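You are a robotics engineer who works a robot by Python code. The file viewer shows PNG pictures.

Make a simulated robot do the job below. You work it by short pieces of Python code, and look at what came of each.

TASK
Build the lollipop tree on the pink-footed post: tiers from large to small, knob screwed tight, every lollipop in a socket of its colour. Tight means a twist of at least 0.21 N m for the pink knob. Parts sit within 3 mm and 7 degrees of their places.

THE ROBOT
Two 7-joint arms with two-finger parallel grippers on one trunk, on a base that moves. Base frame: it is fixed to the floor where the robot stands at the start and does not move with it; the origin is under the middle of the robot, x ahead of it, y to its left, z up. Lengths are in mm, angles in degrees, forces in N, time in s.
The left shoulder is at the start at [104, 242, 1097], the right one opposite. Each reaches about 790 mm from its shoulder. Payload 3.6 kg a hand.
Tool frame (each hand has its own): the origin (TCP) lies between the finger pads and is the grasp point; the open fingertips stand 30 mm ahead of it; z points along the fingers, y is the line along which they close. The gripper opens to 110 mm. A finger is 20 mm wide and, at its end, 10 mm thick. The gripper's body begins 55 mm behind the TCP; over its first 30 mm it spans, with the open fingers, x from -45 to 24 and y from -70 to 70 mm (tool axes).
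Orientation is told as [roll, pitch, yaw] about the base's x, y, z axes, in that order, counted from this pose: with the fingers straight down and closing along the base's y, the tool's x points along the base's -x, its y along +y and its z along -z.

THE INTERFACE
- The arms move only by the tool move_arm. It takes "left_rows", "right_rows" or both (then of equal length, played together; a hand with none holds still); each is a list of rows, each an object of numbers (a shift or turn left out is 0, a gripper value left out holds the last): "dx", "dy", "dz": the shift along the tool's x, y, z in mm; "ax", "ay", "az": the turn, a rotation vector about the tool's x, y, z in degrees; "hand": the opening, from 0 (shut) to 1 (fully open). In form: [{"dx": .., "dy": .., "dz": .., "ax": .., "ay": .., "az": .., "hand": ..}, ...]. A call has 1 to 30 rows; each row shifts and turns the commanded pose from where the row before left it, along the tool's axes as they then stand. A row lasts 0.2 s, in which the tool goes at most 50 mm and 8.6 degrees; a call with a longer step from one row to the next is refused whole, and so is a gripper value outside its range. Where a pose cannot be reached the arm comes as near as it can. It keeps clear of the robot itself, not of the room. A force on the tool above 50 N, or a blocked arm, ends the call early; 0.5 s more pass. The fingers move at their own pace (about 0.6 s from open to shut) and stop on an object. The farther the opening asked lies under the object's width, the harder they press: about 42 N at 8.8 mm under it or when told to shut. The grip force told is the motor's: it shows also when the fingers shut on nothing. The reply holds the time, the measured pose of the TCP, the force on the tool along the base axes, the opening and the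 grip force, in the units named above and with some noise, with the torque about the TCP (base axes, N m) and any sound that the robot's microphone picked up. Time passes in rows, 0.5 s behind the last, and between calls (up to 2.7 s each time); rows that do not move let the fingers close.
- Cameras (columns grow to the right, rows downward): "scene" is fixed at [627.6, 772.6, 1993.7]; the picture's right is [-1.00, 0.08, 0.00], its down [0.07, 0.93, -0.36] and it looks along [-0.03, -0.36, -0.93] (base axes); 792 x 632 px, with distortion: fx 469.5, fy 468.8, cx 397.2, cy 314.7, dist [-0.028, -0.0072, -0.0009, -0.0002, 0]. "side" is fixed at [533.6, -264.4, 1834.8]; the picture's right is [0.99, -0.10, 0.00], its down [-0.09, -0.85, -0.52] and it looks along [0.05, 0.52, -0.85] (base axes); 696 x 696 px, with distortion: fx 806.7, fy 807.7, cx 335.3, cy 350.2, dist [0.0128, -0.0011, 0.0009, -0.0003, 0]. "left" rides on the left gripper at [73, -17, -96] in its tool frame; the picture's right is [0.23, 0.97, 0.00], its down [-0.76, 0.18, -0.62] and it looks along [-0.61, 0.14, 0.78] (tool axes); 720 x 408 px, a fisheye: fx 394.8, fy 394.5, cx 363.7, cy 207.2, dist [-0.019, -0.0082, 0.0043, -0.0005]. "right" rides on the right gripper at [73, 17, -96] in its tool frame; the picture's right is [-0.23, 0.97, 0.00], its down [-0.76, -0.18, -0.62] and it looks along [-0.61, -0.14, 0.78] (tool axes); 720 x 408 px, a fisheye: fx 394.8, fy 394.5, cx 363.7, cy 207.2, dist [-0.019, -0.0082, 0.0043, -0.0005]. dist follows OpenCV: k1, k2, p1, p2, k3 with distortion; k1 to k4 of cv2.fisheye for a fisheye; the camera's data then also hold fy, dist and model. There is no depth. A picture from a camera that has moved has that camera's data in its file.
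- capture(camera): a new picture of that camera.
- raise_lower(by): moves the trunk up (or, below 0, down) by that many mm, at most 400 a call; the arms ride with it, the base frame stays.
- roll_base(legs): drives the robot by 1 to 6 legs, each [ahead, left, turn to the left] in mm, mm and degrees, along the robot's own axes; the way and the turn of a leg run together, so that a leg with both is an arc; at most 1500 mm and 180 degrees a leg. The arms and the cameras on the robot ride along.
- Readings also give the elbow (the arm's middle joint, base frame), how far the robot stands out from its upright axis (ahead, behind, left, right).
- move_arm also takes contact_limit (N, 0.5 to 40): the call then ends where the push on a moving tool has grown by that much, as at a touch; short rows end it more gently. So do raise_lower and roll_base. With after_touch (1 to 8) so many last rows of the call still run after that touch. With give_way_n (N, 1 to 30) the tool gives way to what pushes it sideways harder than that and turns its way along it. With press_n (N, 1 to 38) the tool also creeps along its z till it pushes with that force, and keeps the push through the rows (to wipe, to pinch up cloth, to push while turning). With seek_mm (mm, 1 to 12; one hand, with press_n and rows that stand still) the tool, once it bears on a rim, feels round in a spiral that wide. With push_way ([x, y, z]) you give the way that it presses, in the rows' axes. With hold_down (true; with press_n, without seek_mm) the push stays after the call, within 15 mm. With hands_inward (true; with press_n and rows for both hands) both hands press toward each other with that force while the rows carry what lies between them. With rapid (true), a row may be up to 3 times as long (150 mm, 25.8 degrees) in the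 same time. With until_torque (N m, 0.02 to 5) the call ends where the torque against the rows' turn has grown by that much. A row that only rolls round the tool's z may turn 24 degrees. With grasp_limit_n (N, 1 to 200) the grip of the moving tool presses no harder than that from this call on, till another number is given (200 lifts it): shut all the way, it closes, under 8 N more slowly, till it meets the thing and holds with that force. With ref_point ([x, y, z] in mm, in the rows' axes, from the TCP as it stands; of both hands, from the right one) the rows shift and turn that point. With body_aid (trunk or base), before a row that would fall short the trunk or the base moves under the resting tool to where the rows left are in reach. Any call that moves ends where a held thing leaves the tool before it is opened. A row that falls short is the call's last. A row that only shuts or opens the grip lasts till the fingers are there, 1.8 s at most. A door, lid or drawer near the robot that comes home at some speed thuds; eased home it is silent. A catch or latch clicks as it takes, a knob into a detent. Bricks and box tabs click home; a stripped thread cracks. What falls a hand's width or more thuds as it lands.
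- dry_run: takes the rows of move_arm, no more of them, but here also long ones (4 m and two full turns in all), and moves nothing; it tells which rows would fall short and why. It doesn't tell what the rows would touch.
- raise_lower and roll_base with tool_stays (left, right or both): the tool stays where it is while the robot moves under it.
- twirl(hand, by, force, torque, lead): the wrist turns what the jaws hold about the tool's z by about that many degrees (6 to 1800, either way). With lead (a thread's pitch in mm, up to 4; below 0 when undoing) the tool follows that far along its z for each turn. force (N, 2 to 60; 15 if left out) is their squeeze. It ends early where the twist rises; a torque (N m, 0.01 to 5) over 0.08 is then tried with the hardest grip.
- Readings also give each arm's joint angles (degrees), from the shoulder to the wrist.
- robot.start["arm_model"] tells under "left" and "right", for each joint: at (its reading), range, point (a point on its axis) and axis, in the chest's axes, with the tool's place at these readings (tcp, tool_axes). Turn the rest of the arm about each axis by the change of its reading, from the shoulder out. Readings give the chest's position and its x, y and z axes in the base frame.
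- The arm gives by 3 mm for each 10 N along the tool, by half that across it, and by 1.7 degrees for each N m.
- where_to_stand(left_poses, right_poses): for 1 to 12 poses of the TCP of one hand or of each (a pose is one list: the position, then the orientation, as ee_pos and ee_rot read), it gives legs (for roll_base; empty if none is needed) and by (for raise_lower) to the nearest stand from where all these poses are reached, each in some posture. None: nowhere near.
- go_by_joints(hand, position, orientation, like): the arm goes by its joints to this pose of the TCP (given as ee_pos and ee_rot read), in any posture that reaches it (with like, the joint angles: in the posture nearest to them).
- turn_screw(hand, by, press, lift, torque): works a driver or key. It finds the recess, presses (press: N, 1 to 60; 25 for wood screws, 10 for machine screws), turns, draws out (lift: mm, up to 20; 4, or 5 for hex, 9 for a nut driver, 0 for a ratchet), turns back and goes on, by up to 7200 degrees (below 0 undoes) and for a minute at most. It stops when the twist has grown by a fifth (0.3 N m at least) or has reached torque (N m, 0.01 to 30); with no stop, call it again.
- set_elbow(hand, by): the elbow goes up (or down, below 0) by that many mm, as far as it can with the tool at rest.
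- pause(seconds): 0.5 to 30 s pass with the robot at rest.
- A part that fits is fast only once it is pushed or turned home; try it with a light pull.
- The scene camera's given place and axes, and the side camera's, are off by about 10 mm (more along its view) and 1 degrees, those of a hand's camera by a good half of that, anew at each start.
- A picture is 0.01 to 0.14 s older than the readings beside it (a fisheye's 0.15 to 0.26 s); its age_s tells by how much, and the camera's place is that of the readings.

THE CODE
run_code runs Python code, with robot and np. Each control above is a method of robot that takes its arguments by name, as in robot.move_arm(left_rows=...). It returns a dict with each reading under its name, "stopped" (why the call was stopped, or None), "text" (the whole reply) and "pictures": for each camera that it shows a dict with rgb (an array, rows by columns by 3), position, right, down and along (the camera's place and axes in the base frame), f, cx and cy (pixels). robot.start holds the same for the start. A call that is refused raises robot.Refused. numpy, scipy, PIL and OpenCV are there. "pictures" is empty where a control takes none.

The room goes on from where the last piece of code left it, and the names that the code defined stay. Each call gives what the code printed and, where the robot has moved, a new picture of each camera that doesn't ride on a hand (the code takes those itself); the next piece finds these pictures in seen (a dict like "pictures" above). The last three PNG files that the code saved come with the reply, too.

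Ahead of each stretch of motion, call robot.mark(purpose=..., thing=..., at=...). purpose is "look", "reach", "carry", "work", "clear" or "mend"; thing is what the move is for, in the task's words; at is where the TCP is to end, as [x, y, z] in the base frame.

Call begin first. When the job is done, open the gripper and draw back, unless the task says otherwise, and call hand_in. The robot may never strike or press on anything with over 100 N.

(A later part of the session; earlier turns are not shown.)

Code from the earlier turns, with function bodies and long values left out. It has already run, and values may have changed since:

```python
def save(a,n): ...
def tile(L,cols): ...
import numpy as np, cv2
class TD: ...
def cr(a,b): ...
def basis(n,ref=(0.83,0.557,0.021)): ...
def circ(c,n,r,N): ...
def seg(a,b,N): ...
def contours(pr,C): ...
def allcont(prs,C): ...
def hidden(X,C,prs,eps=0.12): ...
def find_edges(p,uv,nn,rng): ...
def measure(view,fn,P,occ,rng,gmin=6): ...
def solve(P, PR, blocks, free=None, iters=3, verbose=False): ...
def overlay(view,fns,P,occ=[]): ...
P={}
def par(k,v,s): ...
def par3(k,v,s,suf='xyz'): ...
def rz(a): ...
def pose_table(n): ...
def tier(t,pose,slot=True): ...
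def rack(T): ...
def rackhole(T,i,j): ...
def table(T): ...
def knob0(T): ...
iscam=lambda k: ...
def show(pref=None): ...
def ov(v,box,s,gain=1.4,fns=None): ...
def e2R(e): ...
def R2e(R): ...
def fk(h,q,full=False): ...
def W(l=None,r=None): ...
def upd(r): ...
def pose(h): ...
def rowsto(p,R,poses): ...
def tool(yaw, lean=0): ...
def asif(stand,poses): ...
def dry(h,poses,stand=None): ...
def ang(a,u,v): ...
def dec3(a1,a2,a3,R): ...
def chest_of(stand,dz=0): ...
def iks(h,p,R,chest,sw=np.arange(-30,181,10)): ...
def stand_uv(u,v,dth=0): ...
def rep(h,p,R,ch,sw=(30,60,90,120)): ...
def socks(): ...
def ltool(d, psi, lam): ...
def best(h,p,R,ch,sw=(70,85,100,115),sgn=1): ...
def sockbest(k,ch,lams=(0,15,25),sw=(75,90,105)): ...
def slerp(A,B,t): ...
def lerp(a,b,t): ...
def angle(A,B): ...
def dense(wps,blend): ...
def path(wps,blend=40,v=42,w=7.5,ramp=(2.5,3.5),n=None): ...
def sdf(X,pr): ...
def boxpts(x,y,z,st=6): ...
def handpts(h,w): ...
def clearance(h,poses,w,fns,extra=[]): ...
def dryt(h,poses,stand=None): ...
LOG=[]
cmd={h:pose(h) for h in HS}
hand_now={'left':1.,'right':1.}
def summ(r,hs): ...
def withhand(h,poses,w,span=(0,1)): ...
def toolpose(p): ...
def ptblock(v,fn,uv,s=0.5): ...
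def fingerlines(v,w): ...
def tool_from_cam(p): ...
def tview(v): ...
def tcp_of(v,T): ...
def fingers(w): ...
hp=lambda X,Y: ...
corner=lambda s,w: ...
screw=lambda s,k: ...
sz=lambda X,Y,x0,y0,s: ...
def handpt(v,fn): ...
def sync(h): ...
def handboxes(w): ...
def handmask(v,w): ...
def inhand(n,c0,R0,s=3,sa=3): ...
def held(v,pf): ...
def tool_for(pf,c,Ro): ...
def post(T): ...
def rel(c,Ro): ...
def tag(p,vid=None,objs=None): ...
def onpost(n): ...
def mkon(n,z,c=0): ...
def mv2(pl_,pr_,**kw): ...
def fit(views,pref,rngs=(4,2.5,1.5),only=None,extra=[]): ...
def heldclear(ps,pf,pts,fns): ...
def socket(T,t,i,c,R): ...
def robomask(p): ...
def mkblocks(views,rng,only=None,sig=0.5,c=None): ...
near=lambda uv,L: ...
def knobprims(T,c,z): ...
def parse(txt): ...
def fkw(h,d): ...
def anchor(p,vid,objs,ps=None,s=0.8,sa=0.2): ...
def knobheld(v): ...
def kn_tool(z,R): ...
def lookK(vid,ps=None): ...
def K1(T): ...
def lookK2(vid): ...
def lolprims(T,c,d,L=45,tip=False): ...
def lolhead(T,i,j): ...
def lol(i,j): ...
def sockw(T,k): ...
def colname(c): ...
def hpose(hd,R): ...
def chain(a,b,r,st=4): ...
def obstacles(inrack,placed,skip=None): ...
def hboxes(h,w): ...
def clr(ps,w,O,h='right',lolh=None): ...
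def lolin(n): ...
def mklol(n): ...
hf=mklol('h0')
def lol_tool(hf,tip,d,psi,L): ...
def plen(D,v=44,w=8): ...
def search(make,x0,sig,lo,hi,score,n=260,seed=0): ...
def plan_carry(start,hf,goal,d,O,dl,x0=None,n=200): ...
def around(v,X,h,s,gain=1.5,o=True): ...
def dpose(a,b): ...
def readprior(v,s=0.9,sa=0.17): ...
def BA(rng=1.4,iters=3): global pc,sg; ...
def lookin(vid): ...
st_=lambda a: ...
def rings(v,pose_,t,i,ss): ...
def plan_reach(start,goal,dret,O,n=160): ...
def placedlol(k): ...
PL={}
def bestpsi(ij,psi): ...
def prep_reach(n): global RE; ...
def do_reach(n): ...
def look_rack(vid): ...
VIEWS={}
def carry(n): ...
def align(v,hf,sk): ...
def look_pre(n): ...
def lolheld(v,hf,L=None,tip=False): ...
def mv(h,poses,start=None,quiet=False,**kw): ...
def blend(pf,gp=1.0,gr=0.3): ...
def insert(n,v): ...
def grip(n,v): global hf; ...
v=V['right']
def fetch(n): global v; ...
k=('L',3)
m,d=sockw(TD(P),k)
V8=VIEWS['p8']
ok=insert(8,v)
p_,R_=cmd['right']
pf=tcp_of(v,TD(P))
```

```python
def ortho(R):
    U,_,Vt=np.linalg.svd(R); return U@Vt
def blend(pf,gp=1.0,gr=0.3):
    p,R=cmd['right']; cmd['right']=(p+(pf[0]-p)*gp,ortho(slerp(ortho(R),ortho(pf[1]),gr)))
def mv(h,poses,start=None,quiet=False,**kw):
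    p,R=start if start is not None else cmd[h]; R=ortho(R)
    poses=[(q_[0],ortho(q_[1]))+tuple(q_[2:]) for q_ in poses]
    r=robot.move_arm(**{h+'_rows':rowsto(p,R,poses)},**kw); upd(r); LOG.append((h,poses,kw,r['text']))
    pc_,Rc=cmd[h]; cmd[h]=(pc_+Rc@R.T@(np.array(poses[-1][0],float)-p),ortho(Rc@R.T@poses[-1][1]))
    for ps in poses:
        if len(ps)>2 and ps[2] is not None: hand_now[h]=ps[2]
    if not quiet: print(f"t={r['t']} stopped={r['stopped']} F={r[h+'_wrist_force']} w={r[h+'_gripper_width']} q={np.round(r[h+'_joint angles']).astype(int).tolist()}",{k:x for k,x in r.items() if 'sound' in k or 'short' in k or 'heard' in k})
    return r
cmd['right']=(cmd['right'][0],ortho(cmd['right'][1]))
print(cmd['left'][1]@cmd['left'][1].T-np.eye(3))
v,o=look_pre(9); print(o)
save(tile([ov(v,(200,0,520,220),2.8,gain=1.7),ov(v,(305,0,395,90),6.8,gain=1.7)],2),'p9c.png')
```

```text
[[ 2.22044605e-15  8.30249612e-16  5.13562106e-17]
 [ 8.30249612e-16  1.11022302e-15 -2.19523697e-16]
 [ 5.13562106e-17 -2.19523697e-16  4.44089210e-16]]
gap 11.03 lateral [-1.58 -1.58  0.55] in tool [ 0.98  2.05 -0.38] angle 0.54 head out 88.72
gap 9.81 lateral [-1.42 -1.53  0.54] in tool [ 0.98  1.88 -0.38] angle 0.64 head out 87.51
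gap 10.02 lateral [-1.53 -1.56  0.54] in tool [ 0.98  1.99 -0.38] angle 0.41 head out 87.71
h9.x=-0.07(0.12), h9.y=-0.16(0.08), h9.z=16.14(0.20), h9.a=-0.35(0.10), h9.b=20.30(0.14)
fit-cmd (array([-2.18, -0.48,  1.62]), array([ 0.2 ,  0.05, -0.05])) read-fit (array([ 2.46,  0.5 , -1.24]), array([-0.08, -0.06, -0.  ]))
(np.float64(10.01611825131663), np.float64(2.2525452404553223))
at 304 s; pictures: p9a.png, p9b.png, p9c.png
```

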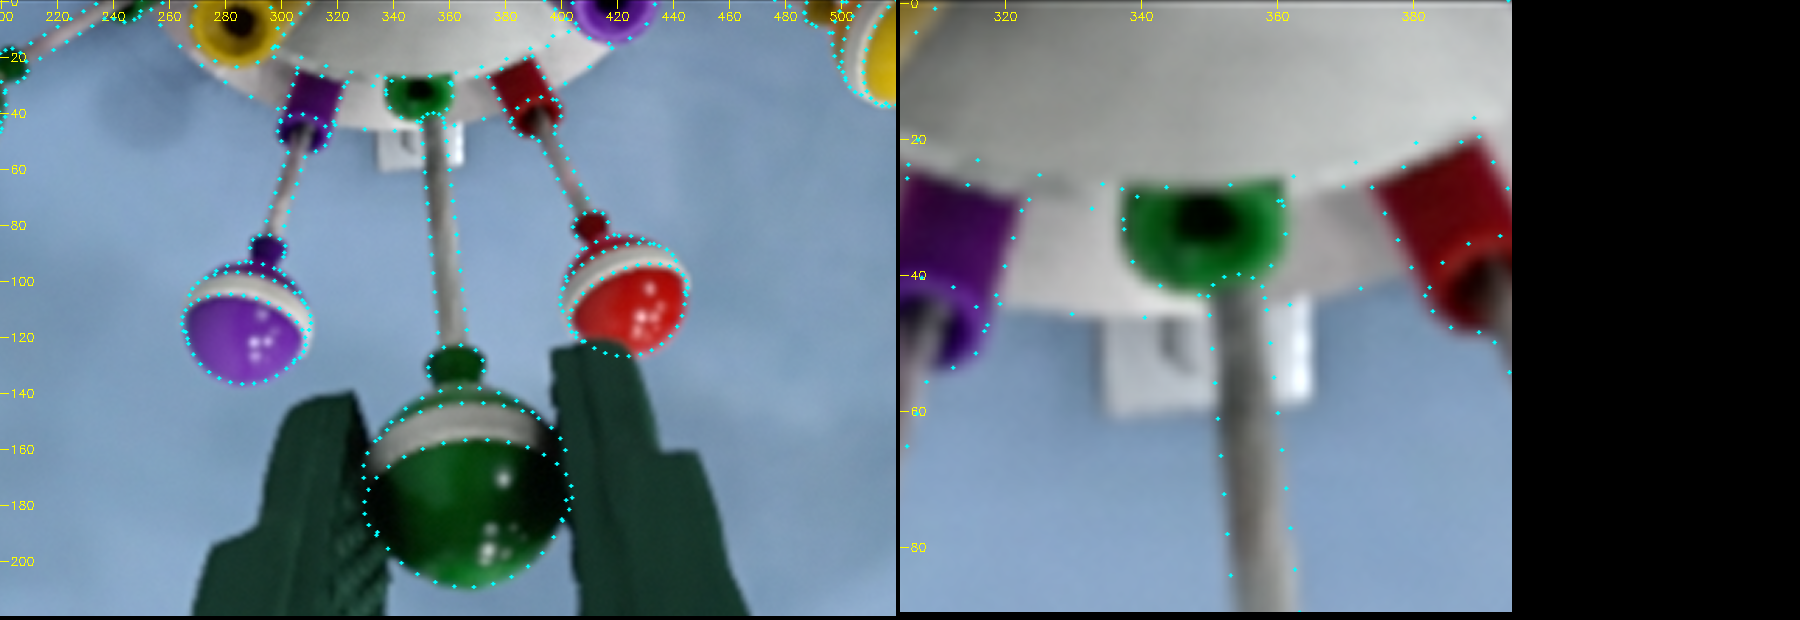

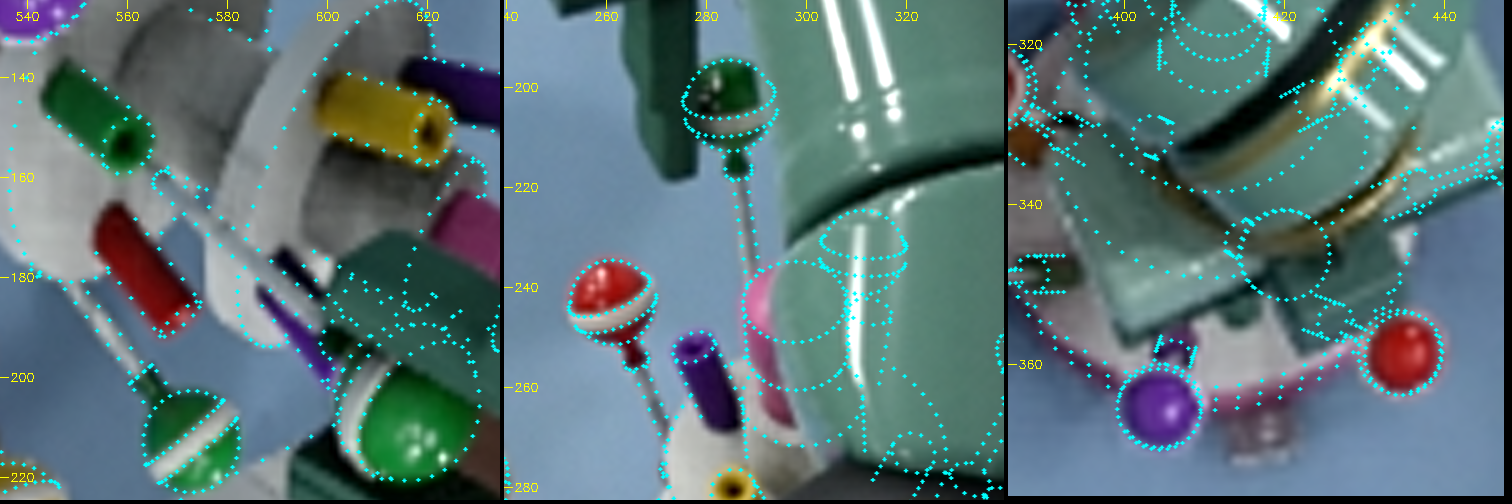

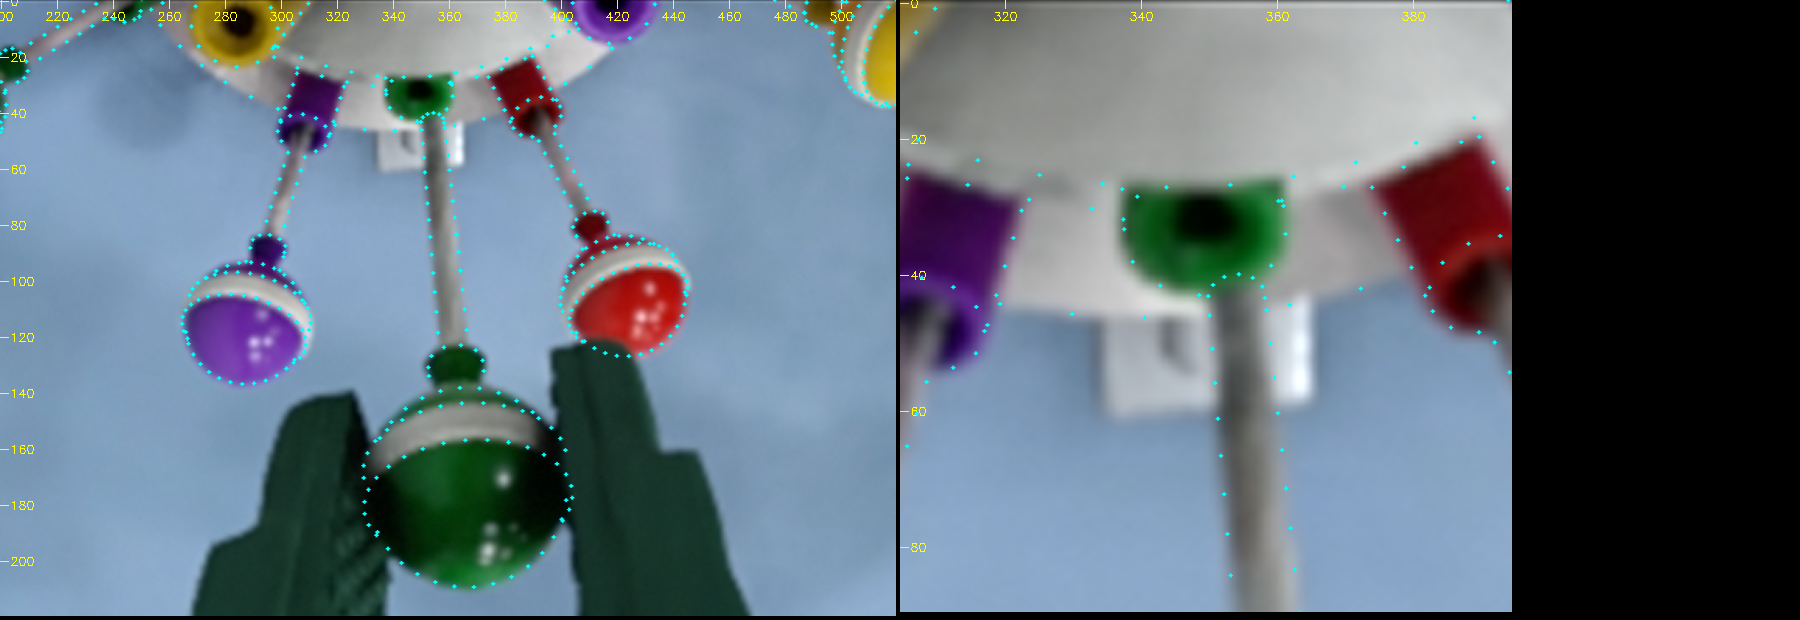

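```python
ok=insert(9,v)
print(ok)
if ok:
    o=fetch(10)
    print(o)
```

```text
gap 10.02 lateral [-1.53 -1.56  0.54] in tool [ 0.98  1.99 -0.38] angle 0.41 head out 87.71
t 306.8 stopped in row 14 (right hand) of 14 axial 1.5 side [-0.7 -0.2  0.1] w 23.5 []
gap -23.6 lateral [ 0.15  0.88 -0.34] in tool [-0.79 -0.45  0.29] angle 0.28 head out 54.1
True
reach 10 (2, 3) psi -215 grip clearance 9.7 rows 19 [89. 35.  1. 14. 12. 47.] [3, 6, 27, 28, 26, 39, 68, 91, 117, 132, 128, 95, 68, 46, 30, 20, 16, 16, 16] every row is in reach
opened 34.6 None
t=311.4 stopped=None F=[0.2, 0.4, -0.6] w=34.6 q=[110, 49, -93, 60, -114, 129, 20] {}
r10 fit-cmd (array([ 1.78, -0.41, -0.21]), array([ 0.11,  0.14, -0.1 ])) read-fit (array([1.58, 0.58, 1.61]), array([ 0.01, -0.14, -0.22]))
grip None 23.6 16.6 [-1.2, -0.7, 0.2]
h10.x=0.13(0.20), h10.y=0.06(0.08), h10.z=15.24(0.33), h10.a=-0.95(0.18), h10.b=20.20(0.29)
fit-aim (array([ 0.74,  0.26, -0.28]), array([-0.  , -0.13, -0.11]))
carry 10 ('M', 3) 18 [ 87.  49.   0. -29.   1.   4.] [[12, 16, 39, 56, 70, 90, 110, 92, 85, 69, 51, 42, 49, 51, 40, 36, 36, 36], [25, 30, 34, 21, 35, 66, 93, 76, 50, 39, 28, 19, 21, 16, 13, 13, 13, 13]] every row is in reach
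t=316.9 stopped=None F=[0.1, 0.6, 0.7] w=23.6 q=[111, 21, -73, 122, -121, 120, 88] {}
gap 8.97 lateral [-0.93 -0.09 -0.38] in tool [-0.91  0.27  0.33] angle 0.34 head out 86.67
gap 8.7 lateral [-0.52  0.47 -0.18] in tool [-0.59 -0.36  0.22] angle 0.48 head out 86.39
gap 8.38 lateral [-1.53  0.72 -0.58] in tool [-1.63 -0.41  0.6 ] angle 0.24 head out 86.08
h10.x=-0.16(0.11), h10.y=0.10(0.07), h10.z=15.86(0.19), h10.a=-0.39(0.10), h10.b=20.05(0.15)
fit-cmd (array([-0.98,  0.43, -0.51]), array([-0.32, -0.01, -0.06])) read-fit (array([0.79, 0.73, 0.81]), array([ 0.03, -0.15, -0.12]))
(np.float64(8.382803608549533), np.float64(1.7906858016174487))
at 317 s; pictures: scene, side, s9.png, p10a.png, p10b.png
```

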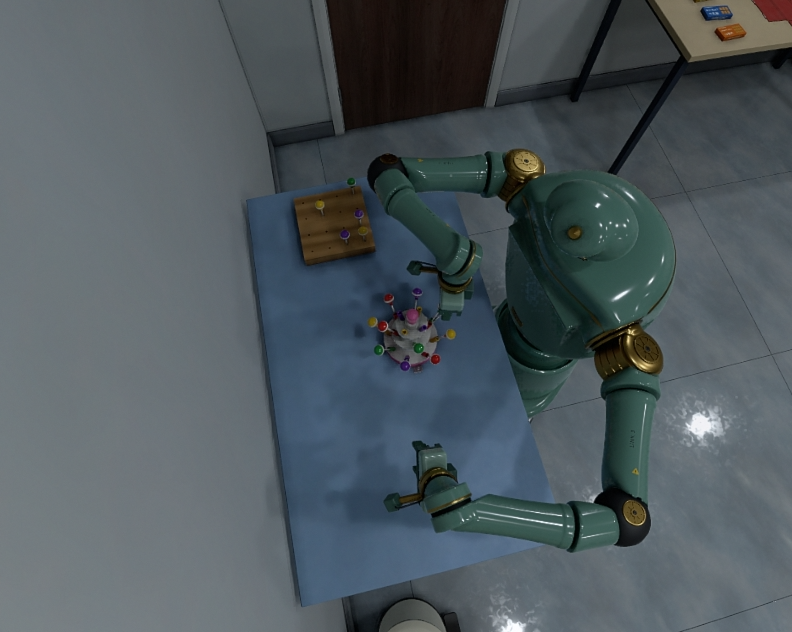

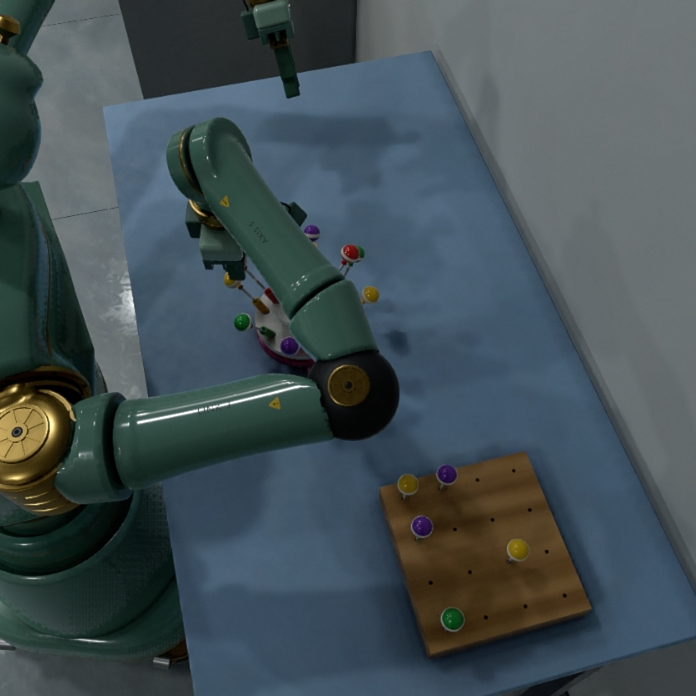

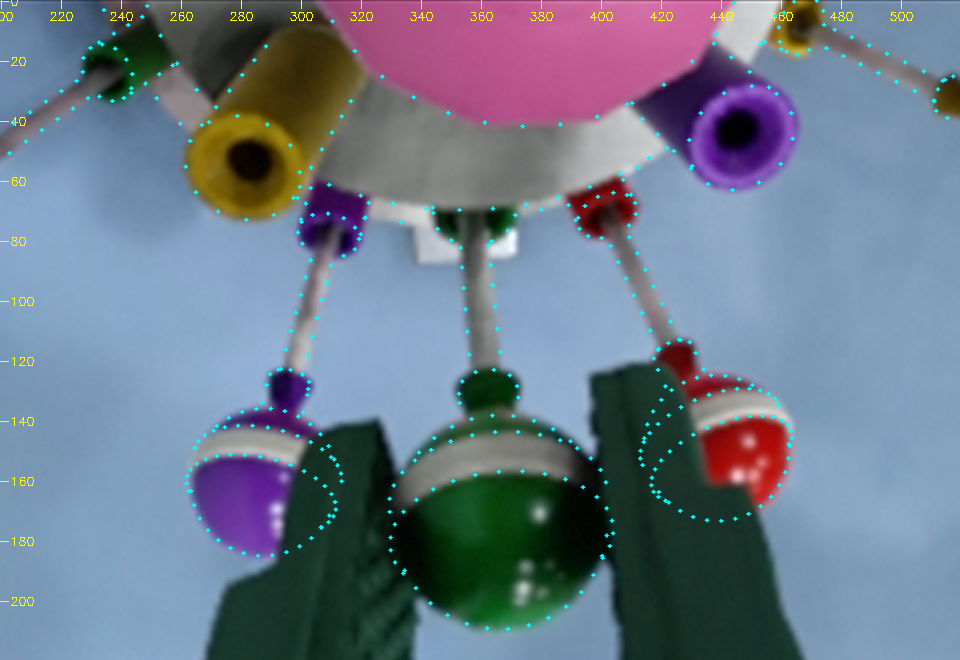

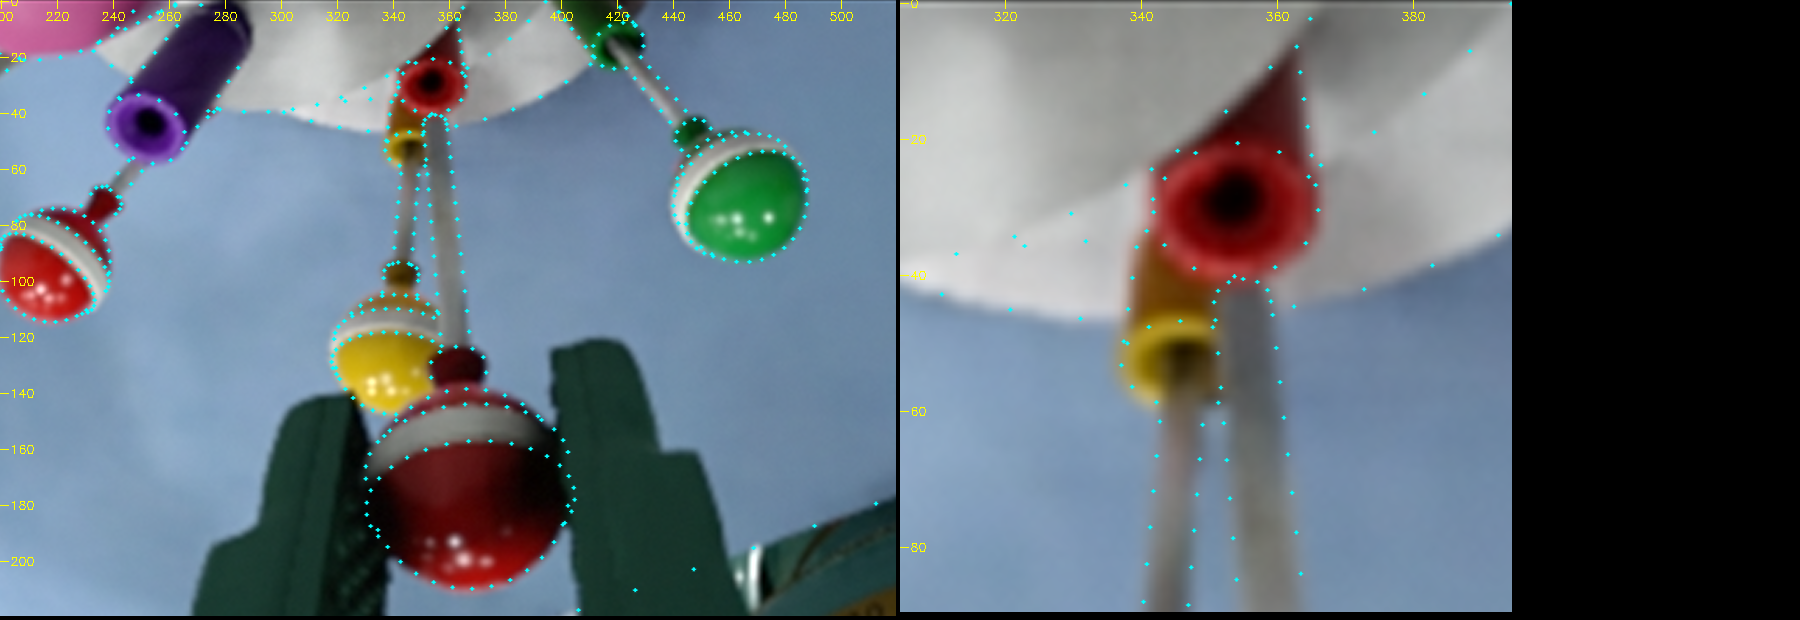

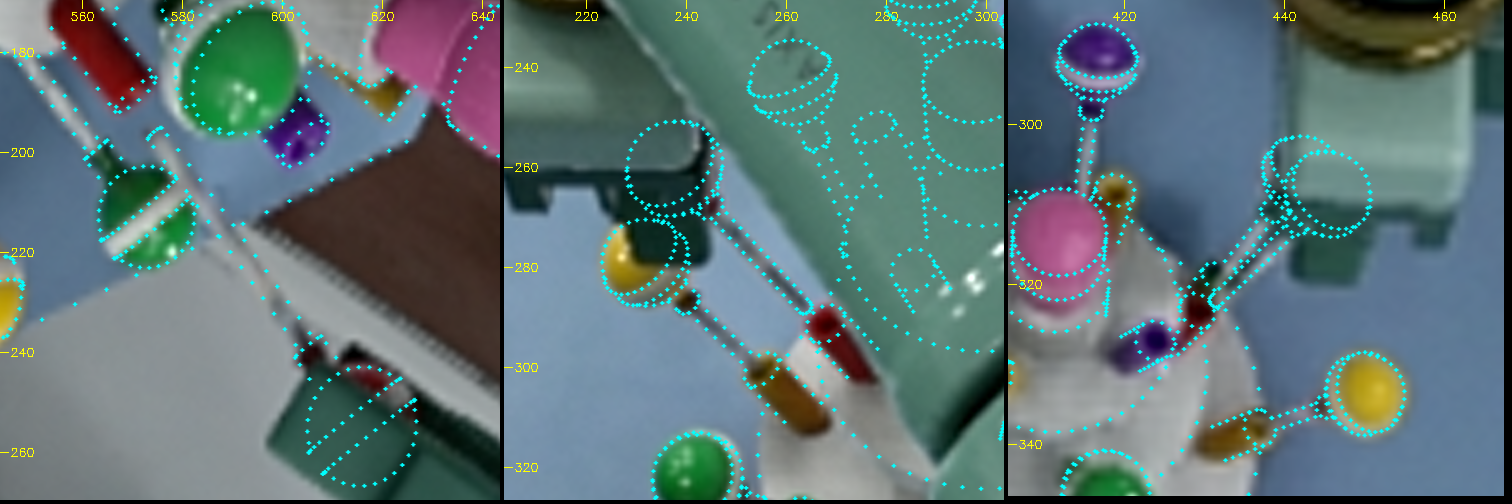

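```python
ok=insert(10,v)
print(ok)
if ok:
    o=fetch(11)
    print(o)
```

```text
gap 8.38 lateral [-1.53  0.72 -0.58] in tool [-1.63 -0.41  0.6 ] angle 0.24 head out 86.08
t 320.1 stopped in row 13 (right hand) of 14 axial 2.2 side [-0.4 -0.4 -0.2] w 23.6 []
gap -23.45 lateral [-0.3   0.21 -0.11] in tool [-0.33 -0.15  0.12] angle 0.23 head out 54.25
True
reach 11 (0, 0) psi -235 grip clearance 69.2 rows 20 [66. 42.  1. -4.  3. 15.] [4, 6, 21, 38, 59, 83, 97, 118, 123, 101, 85, 78, 69, 67, 46, 31, 20, 16, 16, 16] every row is in reach
opened 34.7 None
t=324.9 stopped=None F=[0.0, 0.0, 0.4] w=34.7 q=[103, 80, -80, 77, -121, 134, 24] {}
r11 fit-cmd (array([ 0.48, -0.96,  0.95]), array([ 0.14, -0.03, -0.12])) read-fit (array([0.51, 0.98, 1.37]), array([ 0.02, -0.16, -0.04]))
grip None 23.4 16.9 [0.9, 0.3, 1.1]
h11.x=-0.14(0.27), h11.y=-0.01(0.10), h11.z=14.52(0.40), h11.a=-0.69(0.20), h11.b=20.61(0.43)
fit-aim (array([ 0.22,  0.73, -0.95]), array([-0.19, -0.19,  0.02]))
carry 11 ('M', 0) 18 [ 73.  37.   0. -10.  16.  42.] [[75, 77, 86, 78, 76, 84, 97, 107, 119, 138, 116, 98, 68, 47, 37, 33, 33, 33], [85, 88, 95, 63, 31, 26, 41, 56, 86, 104, 70, 44, 36, 20, 13, 13, 13, 13]] every row is in reach
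t=330.6 stopped=None F=[0.7, 0.4, 0.0] w=23.4 q=[95, 46, -64, 110, -95, 105, 62] {}
gap 7.57 lateral [-0.53  0.26  0.13] in tool [-0.55 -0.14  0.21] angle 0.2 head out 85.26
gap 7.84 lateral [-0.23  1.01  0.42] in tool [-0.48 -0.99  0.19] angle 0.52 head out 85.54
gap 7.81 lateral [-1.66  1.51  0.71] in tool [-1.92 -1.16  0.73] angle 1.07 head out 85.49
h11.x=-0.29(0.11), h11.y=-0.05(0.11), h11.z=14.55(0.20), h11.a=0.07(0.12), h11.b=19.56(0.20)
fit-cmd (array([-0.73,  0.89, -0.91]), array([-0.16, -0.16,  0.  ])) read-fit (array([0.73, 1.1 , 0.76]), array([ 0.03,  0.  , -0.1 ]))
(np.float64(7.80862813095425), np.float64(2.3552985751594315))
at 331 s; pictures: scene, side, s10.png, p11a.png, p11b.png
```

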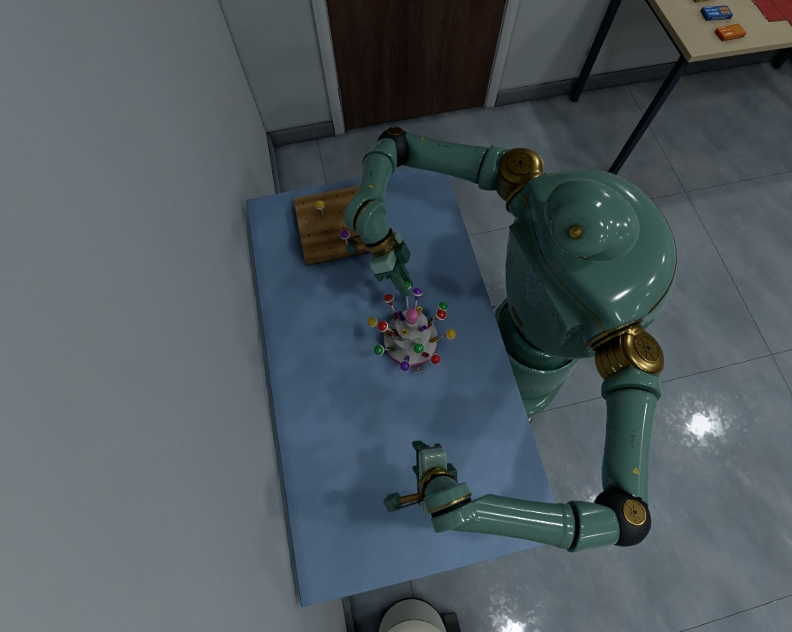

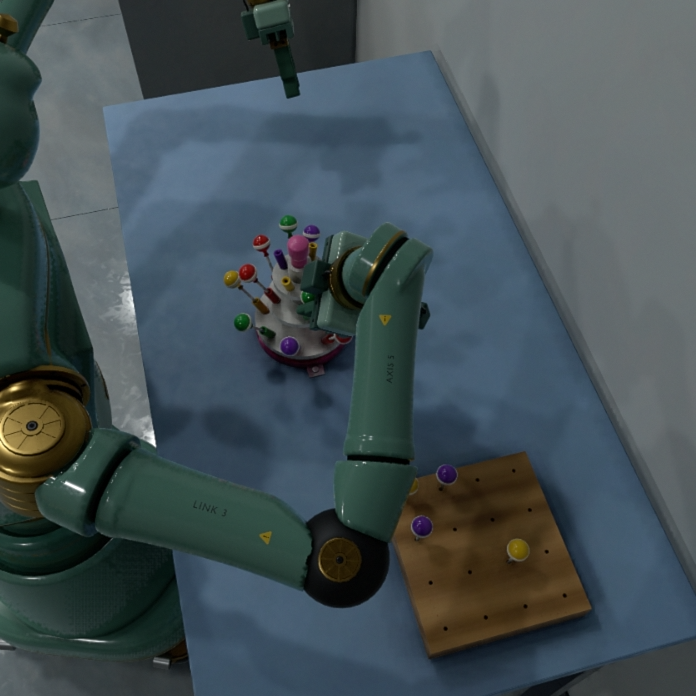

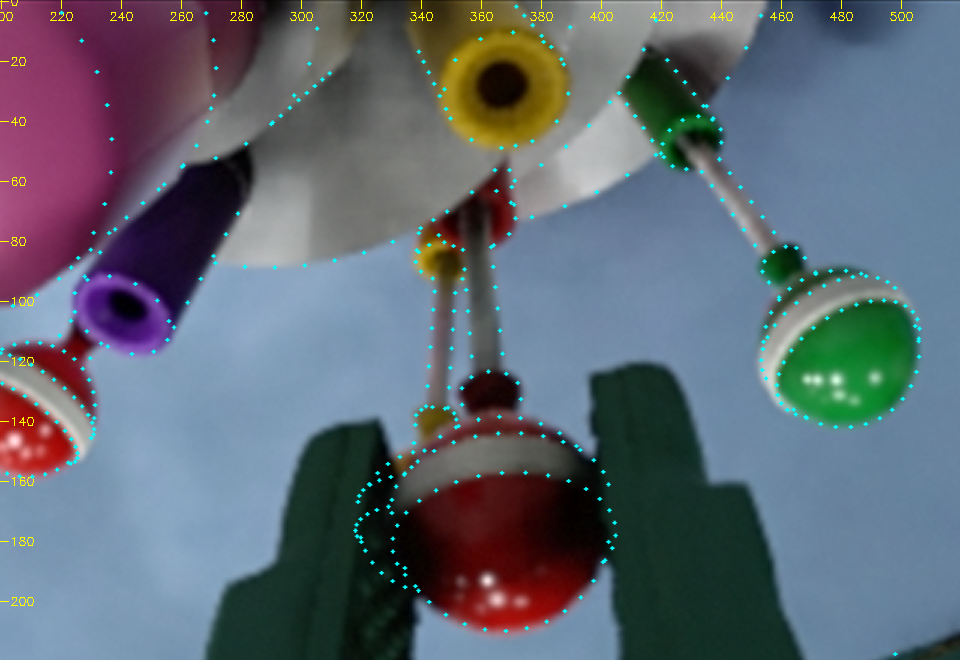

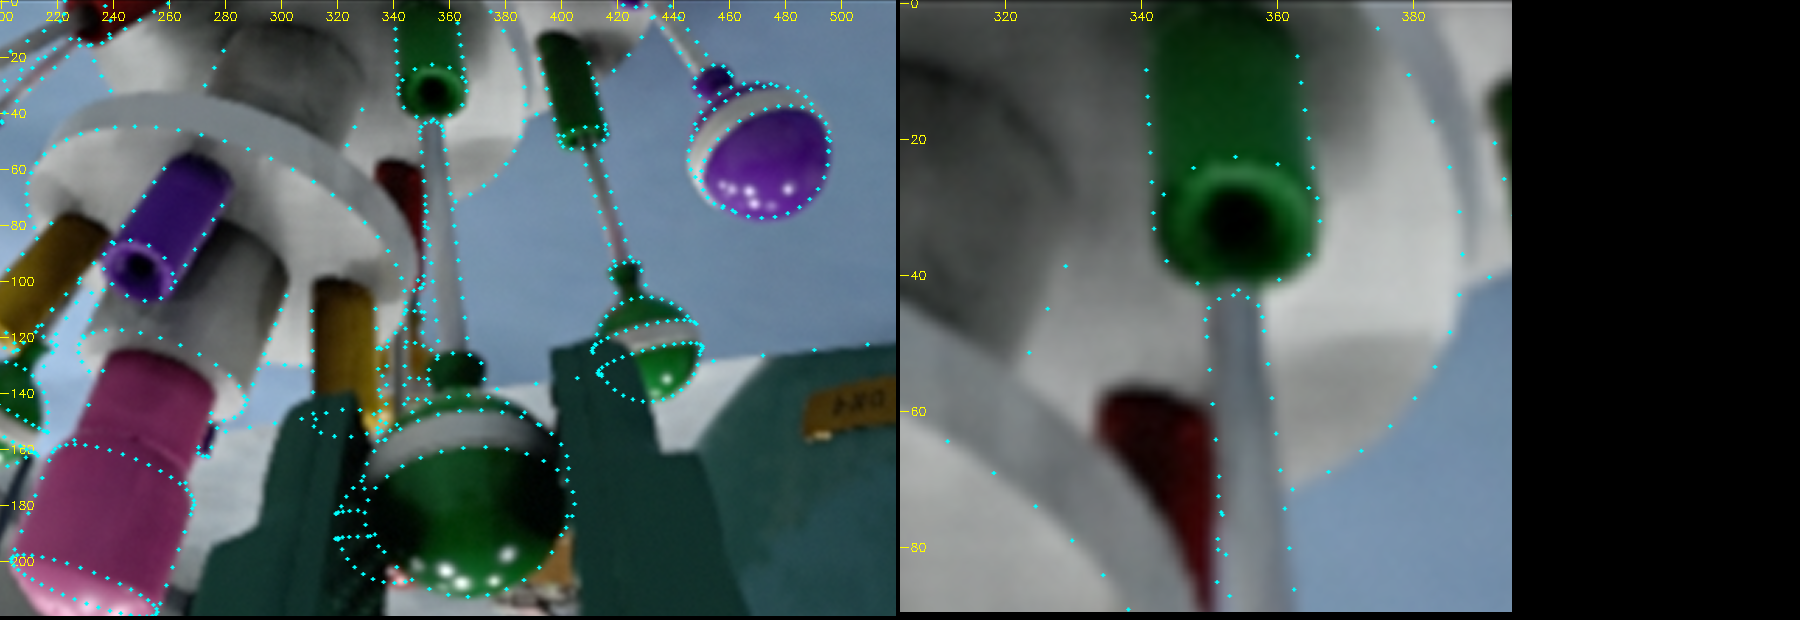

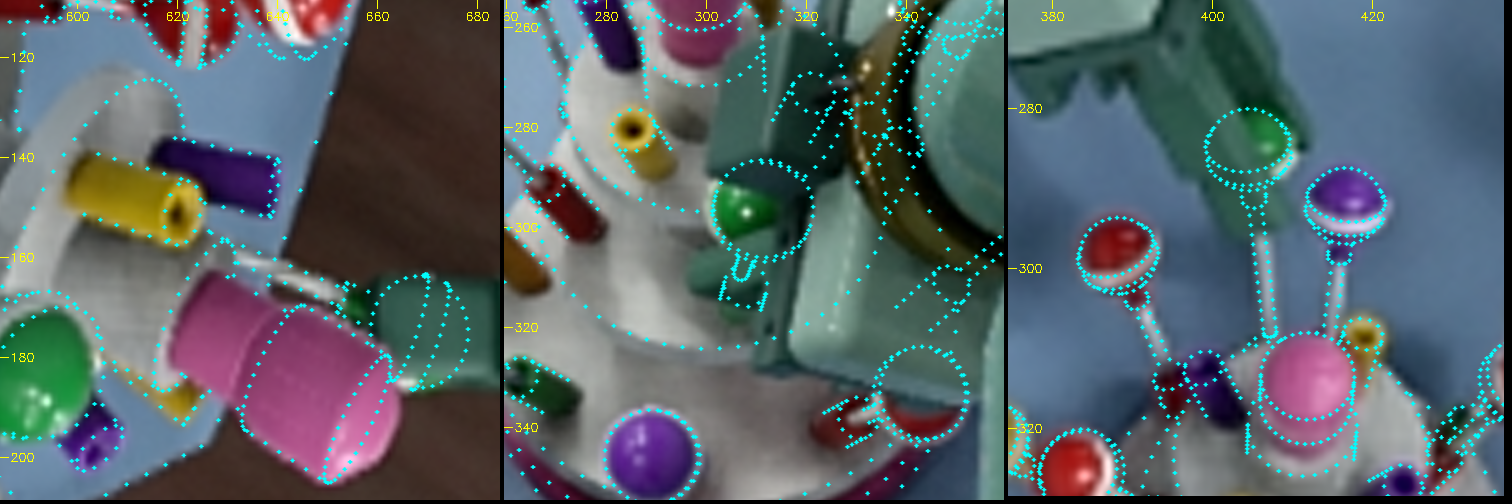

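```python
V=VIEWS['p11']; m,d=sockw(TD(P),('M',0))
save(tile([around(V['scene'],m+d*45,17,20),around(V['left'],m+d*50,26,13)],2),'p11c.png')
```

```text
at 331 s; pictures: p11c.png
```

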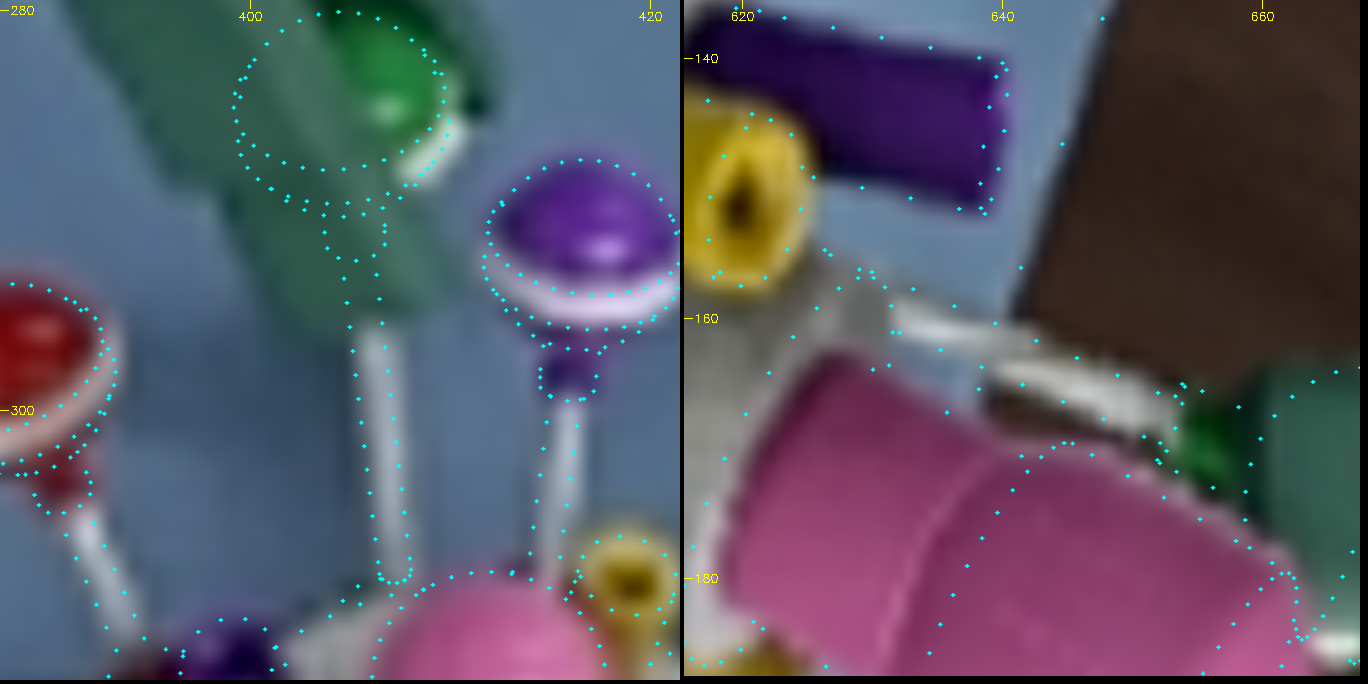

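```python
ok=insert(11,v)
print(ok)
if ok:
    o=fetch(12)
    print(o)
```

```text
gap 7.81 lateral [-1.66  1.51  0.71] in tool [-1.92 -1.16  0.73] angle 1.07 head out 85.49
t 333.7 stopped in row 13 (right hand) of 14 axial 1.5 side [-1.2 -0.4 -0.1] w 23.4 []
gap -22.84 lateral [-0.41  0.47  0.22] in tool [-0.5  -0.39  0.18] angle 0.34 head out 54.86
True
reach 12 (0, 3) psi -200 grip clearance 7.7 rows 14 [42. 23.  1.  4.  7. 58.] [4, 6, 20, 47, 78, 109, 94, 65, 43, 29, 20, 16, 16, 16] every row is in reach
opened 34.4 None
t=337.4 stopped=None F=[-0.1, 0.2, -0.8] w=34.4 q=[108, 64, -88, 92, -115, 130, 21] {}
r12 fit-cmd (array([1.4 , 0.74, 0.04]), array([-0.06,  0.2 ,  0.18])) read-fit (array([-0.6 , -0.18, -0.45]), array([ 0.08, -0.15, -0.15]))
grip None 23.4 16.8 [-1.5, 0.3, 2.1]
h12.x=0.80(0.24), h12.y=0.10(0.09), h12.z=14.18(0.40), h12.a=0.81(0.20), h12.b=20.47(0.33)
fit-aim (array([-0.66, -0.57, -0.78]), array([-0.15, -0.18, -0.23]))
carry 12 ('S', 3) 16 [70. 39.  0. -3. -8. 41.] [[14, 21, 36, 74, 110, 139, 118, 102, 90, 86, 69, 55, 43, 39, 39, 39], [23, 28, 33, 46, 76, 113, 110, 81, 49, 29, 30, 28, 22, 20, 20, 20]] every row is in reach
t=342.5 stopped=None F=[-0.4, -0.7, -0.1] w=23.4 q=[111, 34, -66, 114, -106, 119, 62] {}
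gap 9.7 lateral [-2.07  0.16 -0.36] in tool [-1.97 -0.1   0.74] angle 0.1 head out 87.4
gap 10.0 lateral [-1.88  0.53 -0.23] in tool [-1.79 -0.49  0.66] angle 0.46 head out 87.69
gap 8.57 lateral [-3.54  0.85 -0.47] in tool [-3.36 -0.78  1.25] angle 0.64 head out 86.26
h12.x=0.37(0.12), h12.y=0.03(0.10), h12.z=14.99(0.22), h12.a=1.17(0.13), h12.b=20.09(0.15)
fit-cmd (array([-2.18,  0.17, -0.22]), array([ 0.08,  0.18, -0.15])) read-fit (array([1.33, 1.68, 2.47]), array([ 0.08, -0.14, -0.17]))
(np.float64(8.56811157783578), np.float64(3.6739749327614843))
at 343 s; pictures: scene, side, s11.png, p12a.png, p12b.png
```

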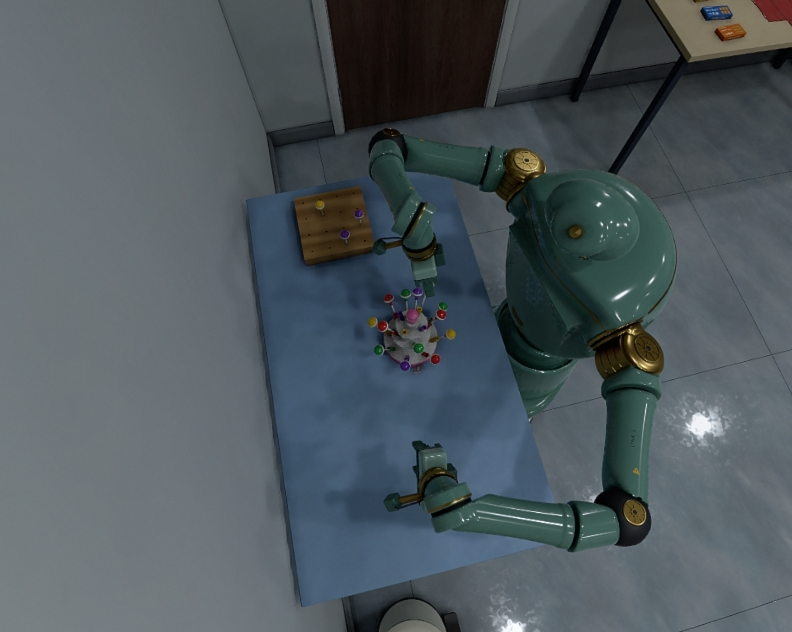

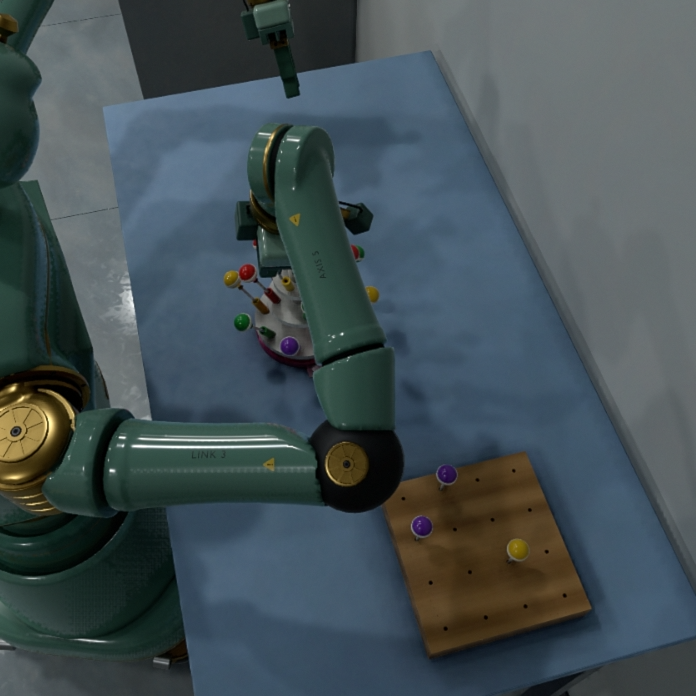

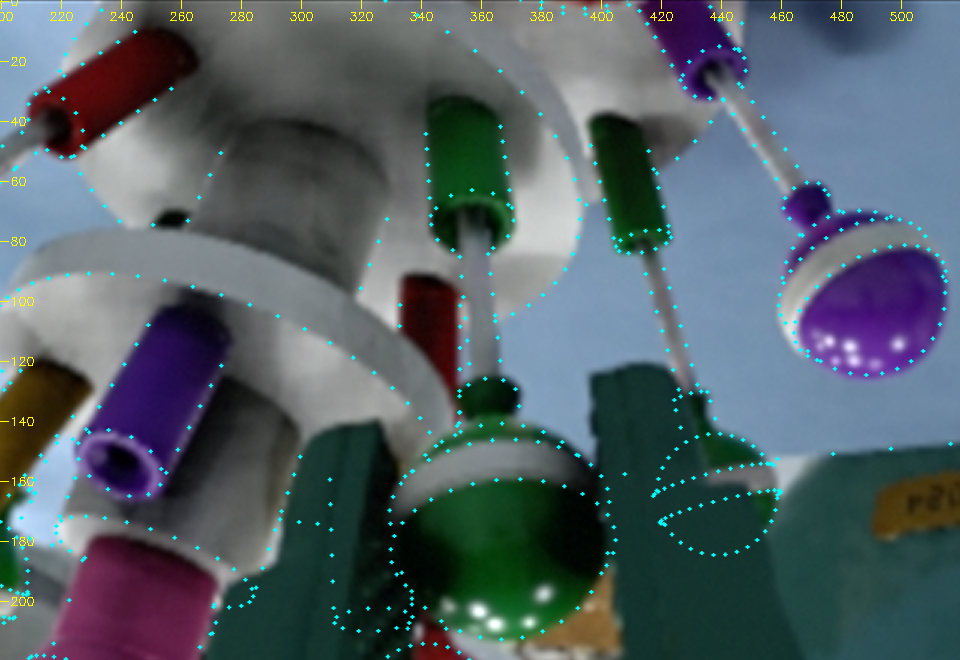

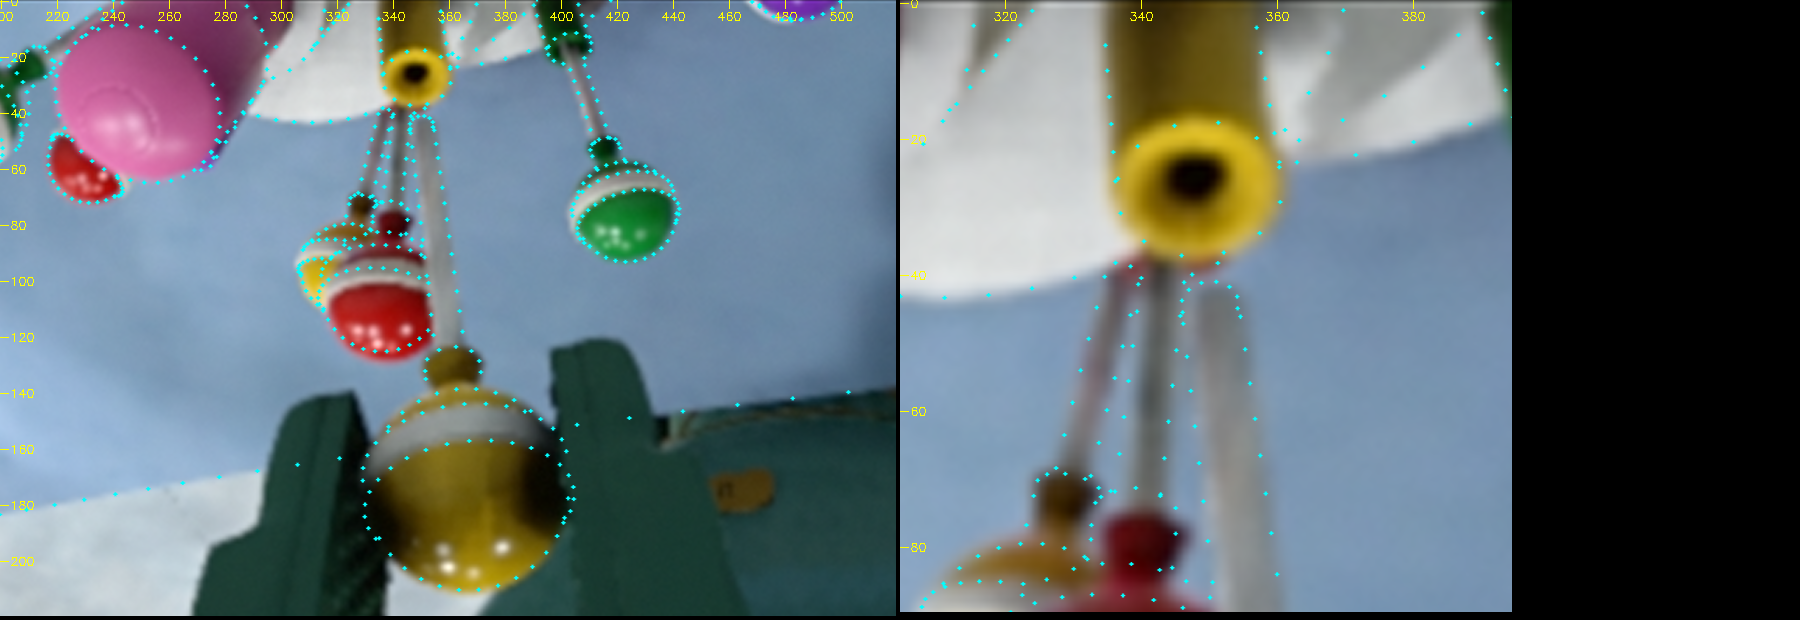

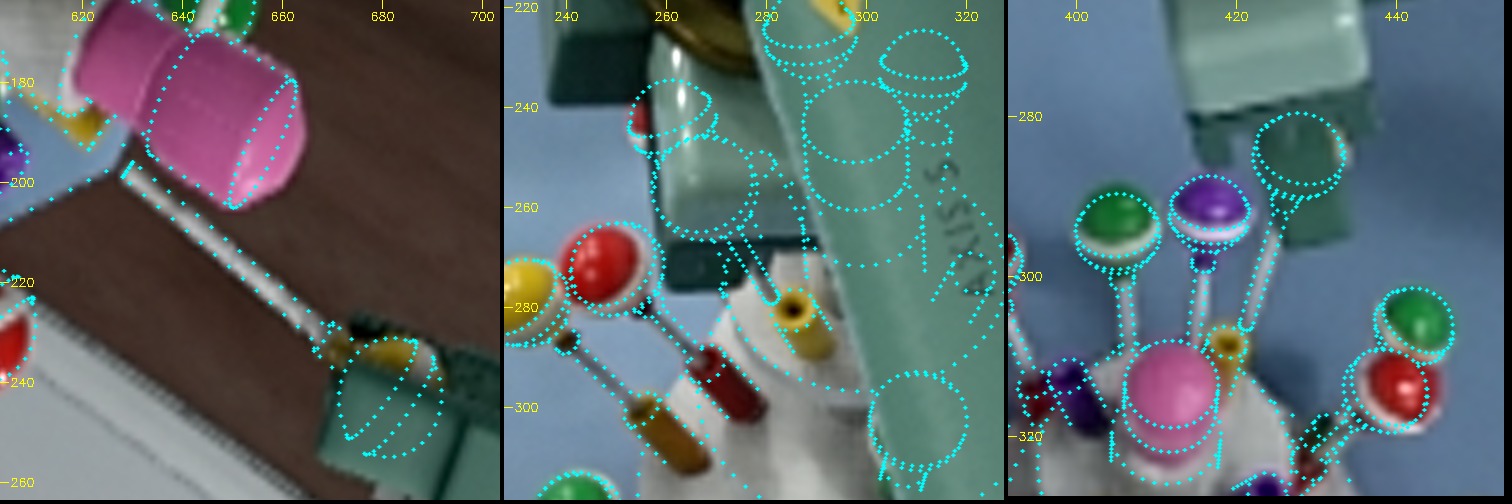

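```python
ok=insert(12,v)
print(ok)
if ok:
    o=fetch(13)
    print(o)
```

```text
gap 8.57 lateral [-3.54  0.85 -0.47] in tool [-3.36 -0.78  1.25] angle 0.64 head out 86.26
t 345.8 stopped in row 14 (right hand) of 15 axial 3.0 side [ 0.1 -0.3 -0.1] w 23.4 []
gap -23.52 lateral [ 1.16 -0.07  0.21] in tool [ 1.11  0.04 -0.4 ] angle 0.37 head out 54.18
True
reach 13 (1, 3) psi -205 grip clearance 30.4 rows 16 [52. 29.  1.  2.  0. 45.] [4, 6, 17, 35, 64, 90, 110, 131, 99, 69, 46, 30, 20, 16, 16, 16] every row is in reach
opened 34.6 None
t=349.7 stopped=None F=[-0.2, 0.9, -0.6] w=34.6 q=[110, 57, -92, 77, -114, 130, 19] {}
r13 fit-cmd (array([ 2.01, -1.36,  0.5 ]), array([ 0.05,  0.07, -0.07])) read-fit (array([-0.5 ,  1.18,  1.4 ]), array([ 0.08, -0.2 , -0.21]))
grip None 23.7 16.7 [-0.8, 0.3, 0.4]
h13.x=0.89(0.24), h13.y=-0.02(0.10), h13.z=14.64(0.39), h13.a=-0.41(0.20), h13.b=20.35(0.33)
fit-aim (array([-0.87,  0.79, -1.15]), array([ 0.06,  0.1 , -0.06]))
carry 13 ('S', 0) 15 [70. 36.  0.  1. 18. 47.] [[38, 39, 53, 86, 124, 151, 133, 116, 102, 79, 60, 49, 46, 46, 46], [49, 53, 59, 78, 112, 128, 100, 79, 51, 39, 30, 23, 21, 21, 21]] every row is in reach
t=354.8 stopped=None F=[-0.3, -0.1, -0.2] w=23.7 q=[105, 30, -69, 82, -98, 127, 60] {}
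gap 9.08 lateral [-2.25  0.33  0.65] in tool [-2.15  0.62  0.78] angle 0.22 head out 86.78
gap 9.26 lateral [-3.09  0.71  0.95] in tool [-3.05  0.61  1.12] angle 0.65 head out 86.96
gap 9.15 lateral [-3.36  0.9   1.06] in tool [-3.37  0.55  1.23] angle 0.73 head out 86.84
h13.x=0.92(0.12), h13.y=0.05(0.09), h13.z=14.50(0.22), h13.a=-0.31(0.11), h13.b=19.41(0.12)
fit-cmd (array([-2.56,  0.64,  0.84]), array([-0.1 , -0.21,  0.26])) read-fit (array([2.23, 1.56, 0.42]), array([-0.03, -0.14, -0.12]))
(np.float64(9.150874622605087), np.float64(3.6349660951143634))
at 355 s; pictures: scene, side, s12.png, p13a.png, p13b.png
```

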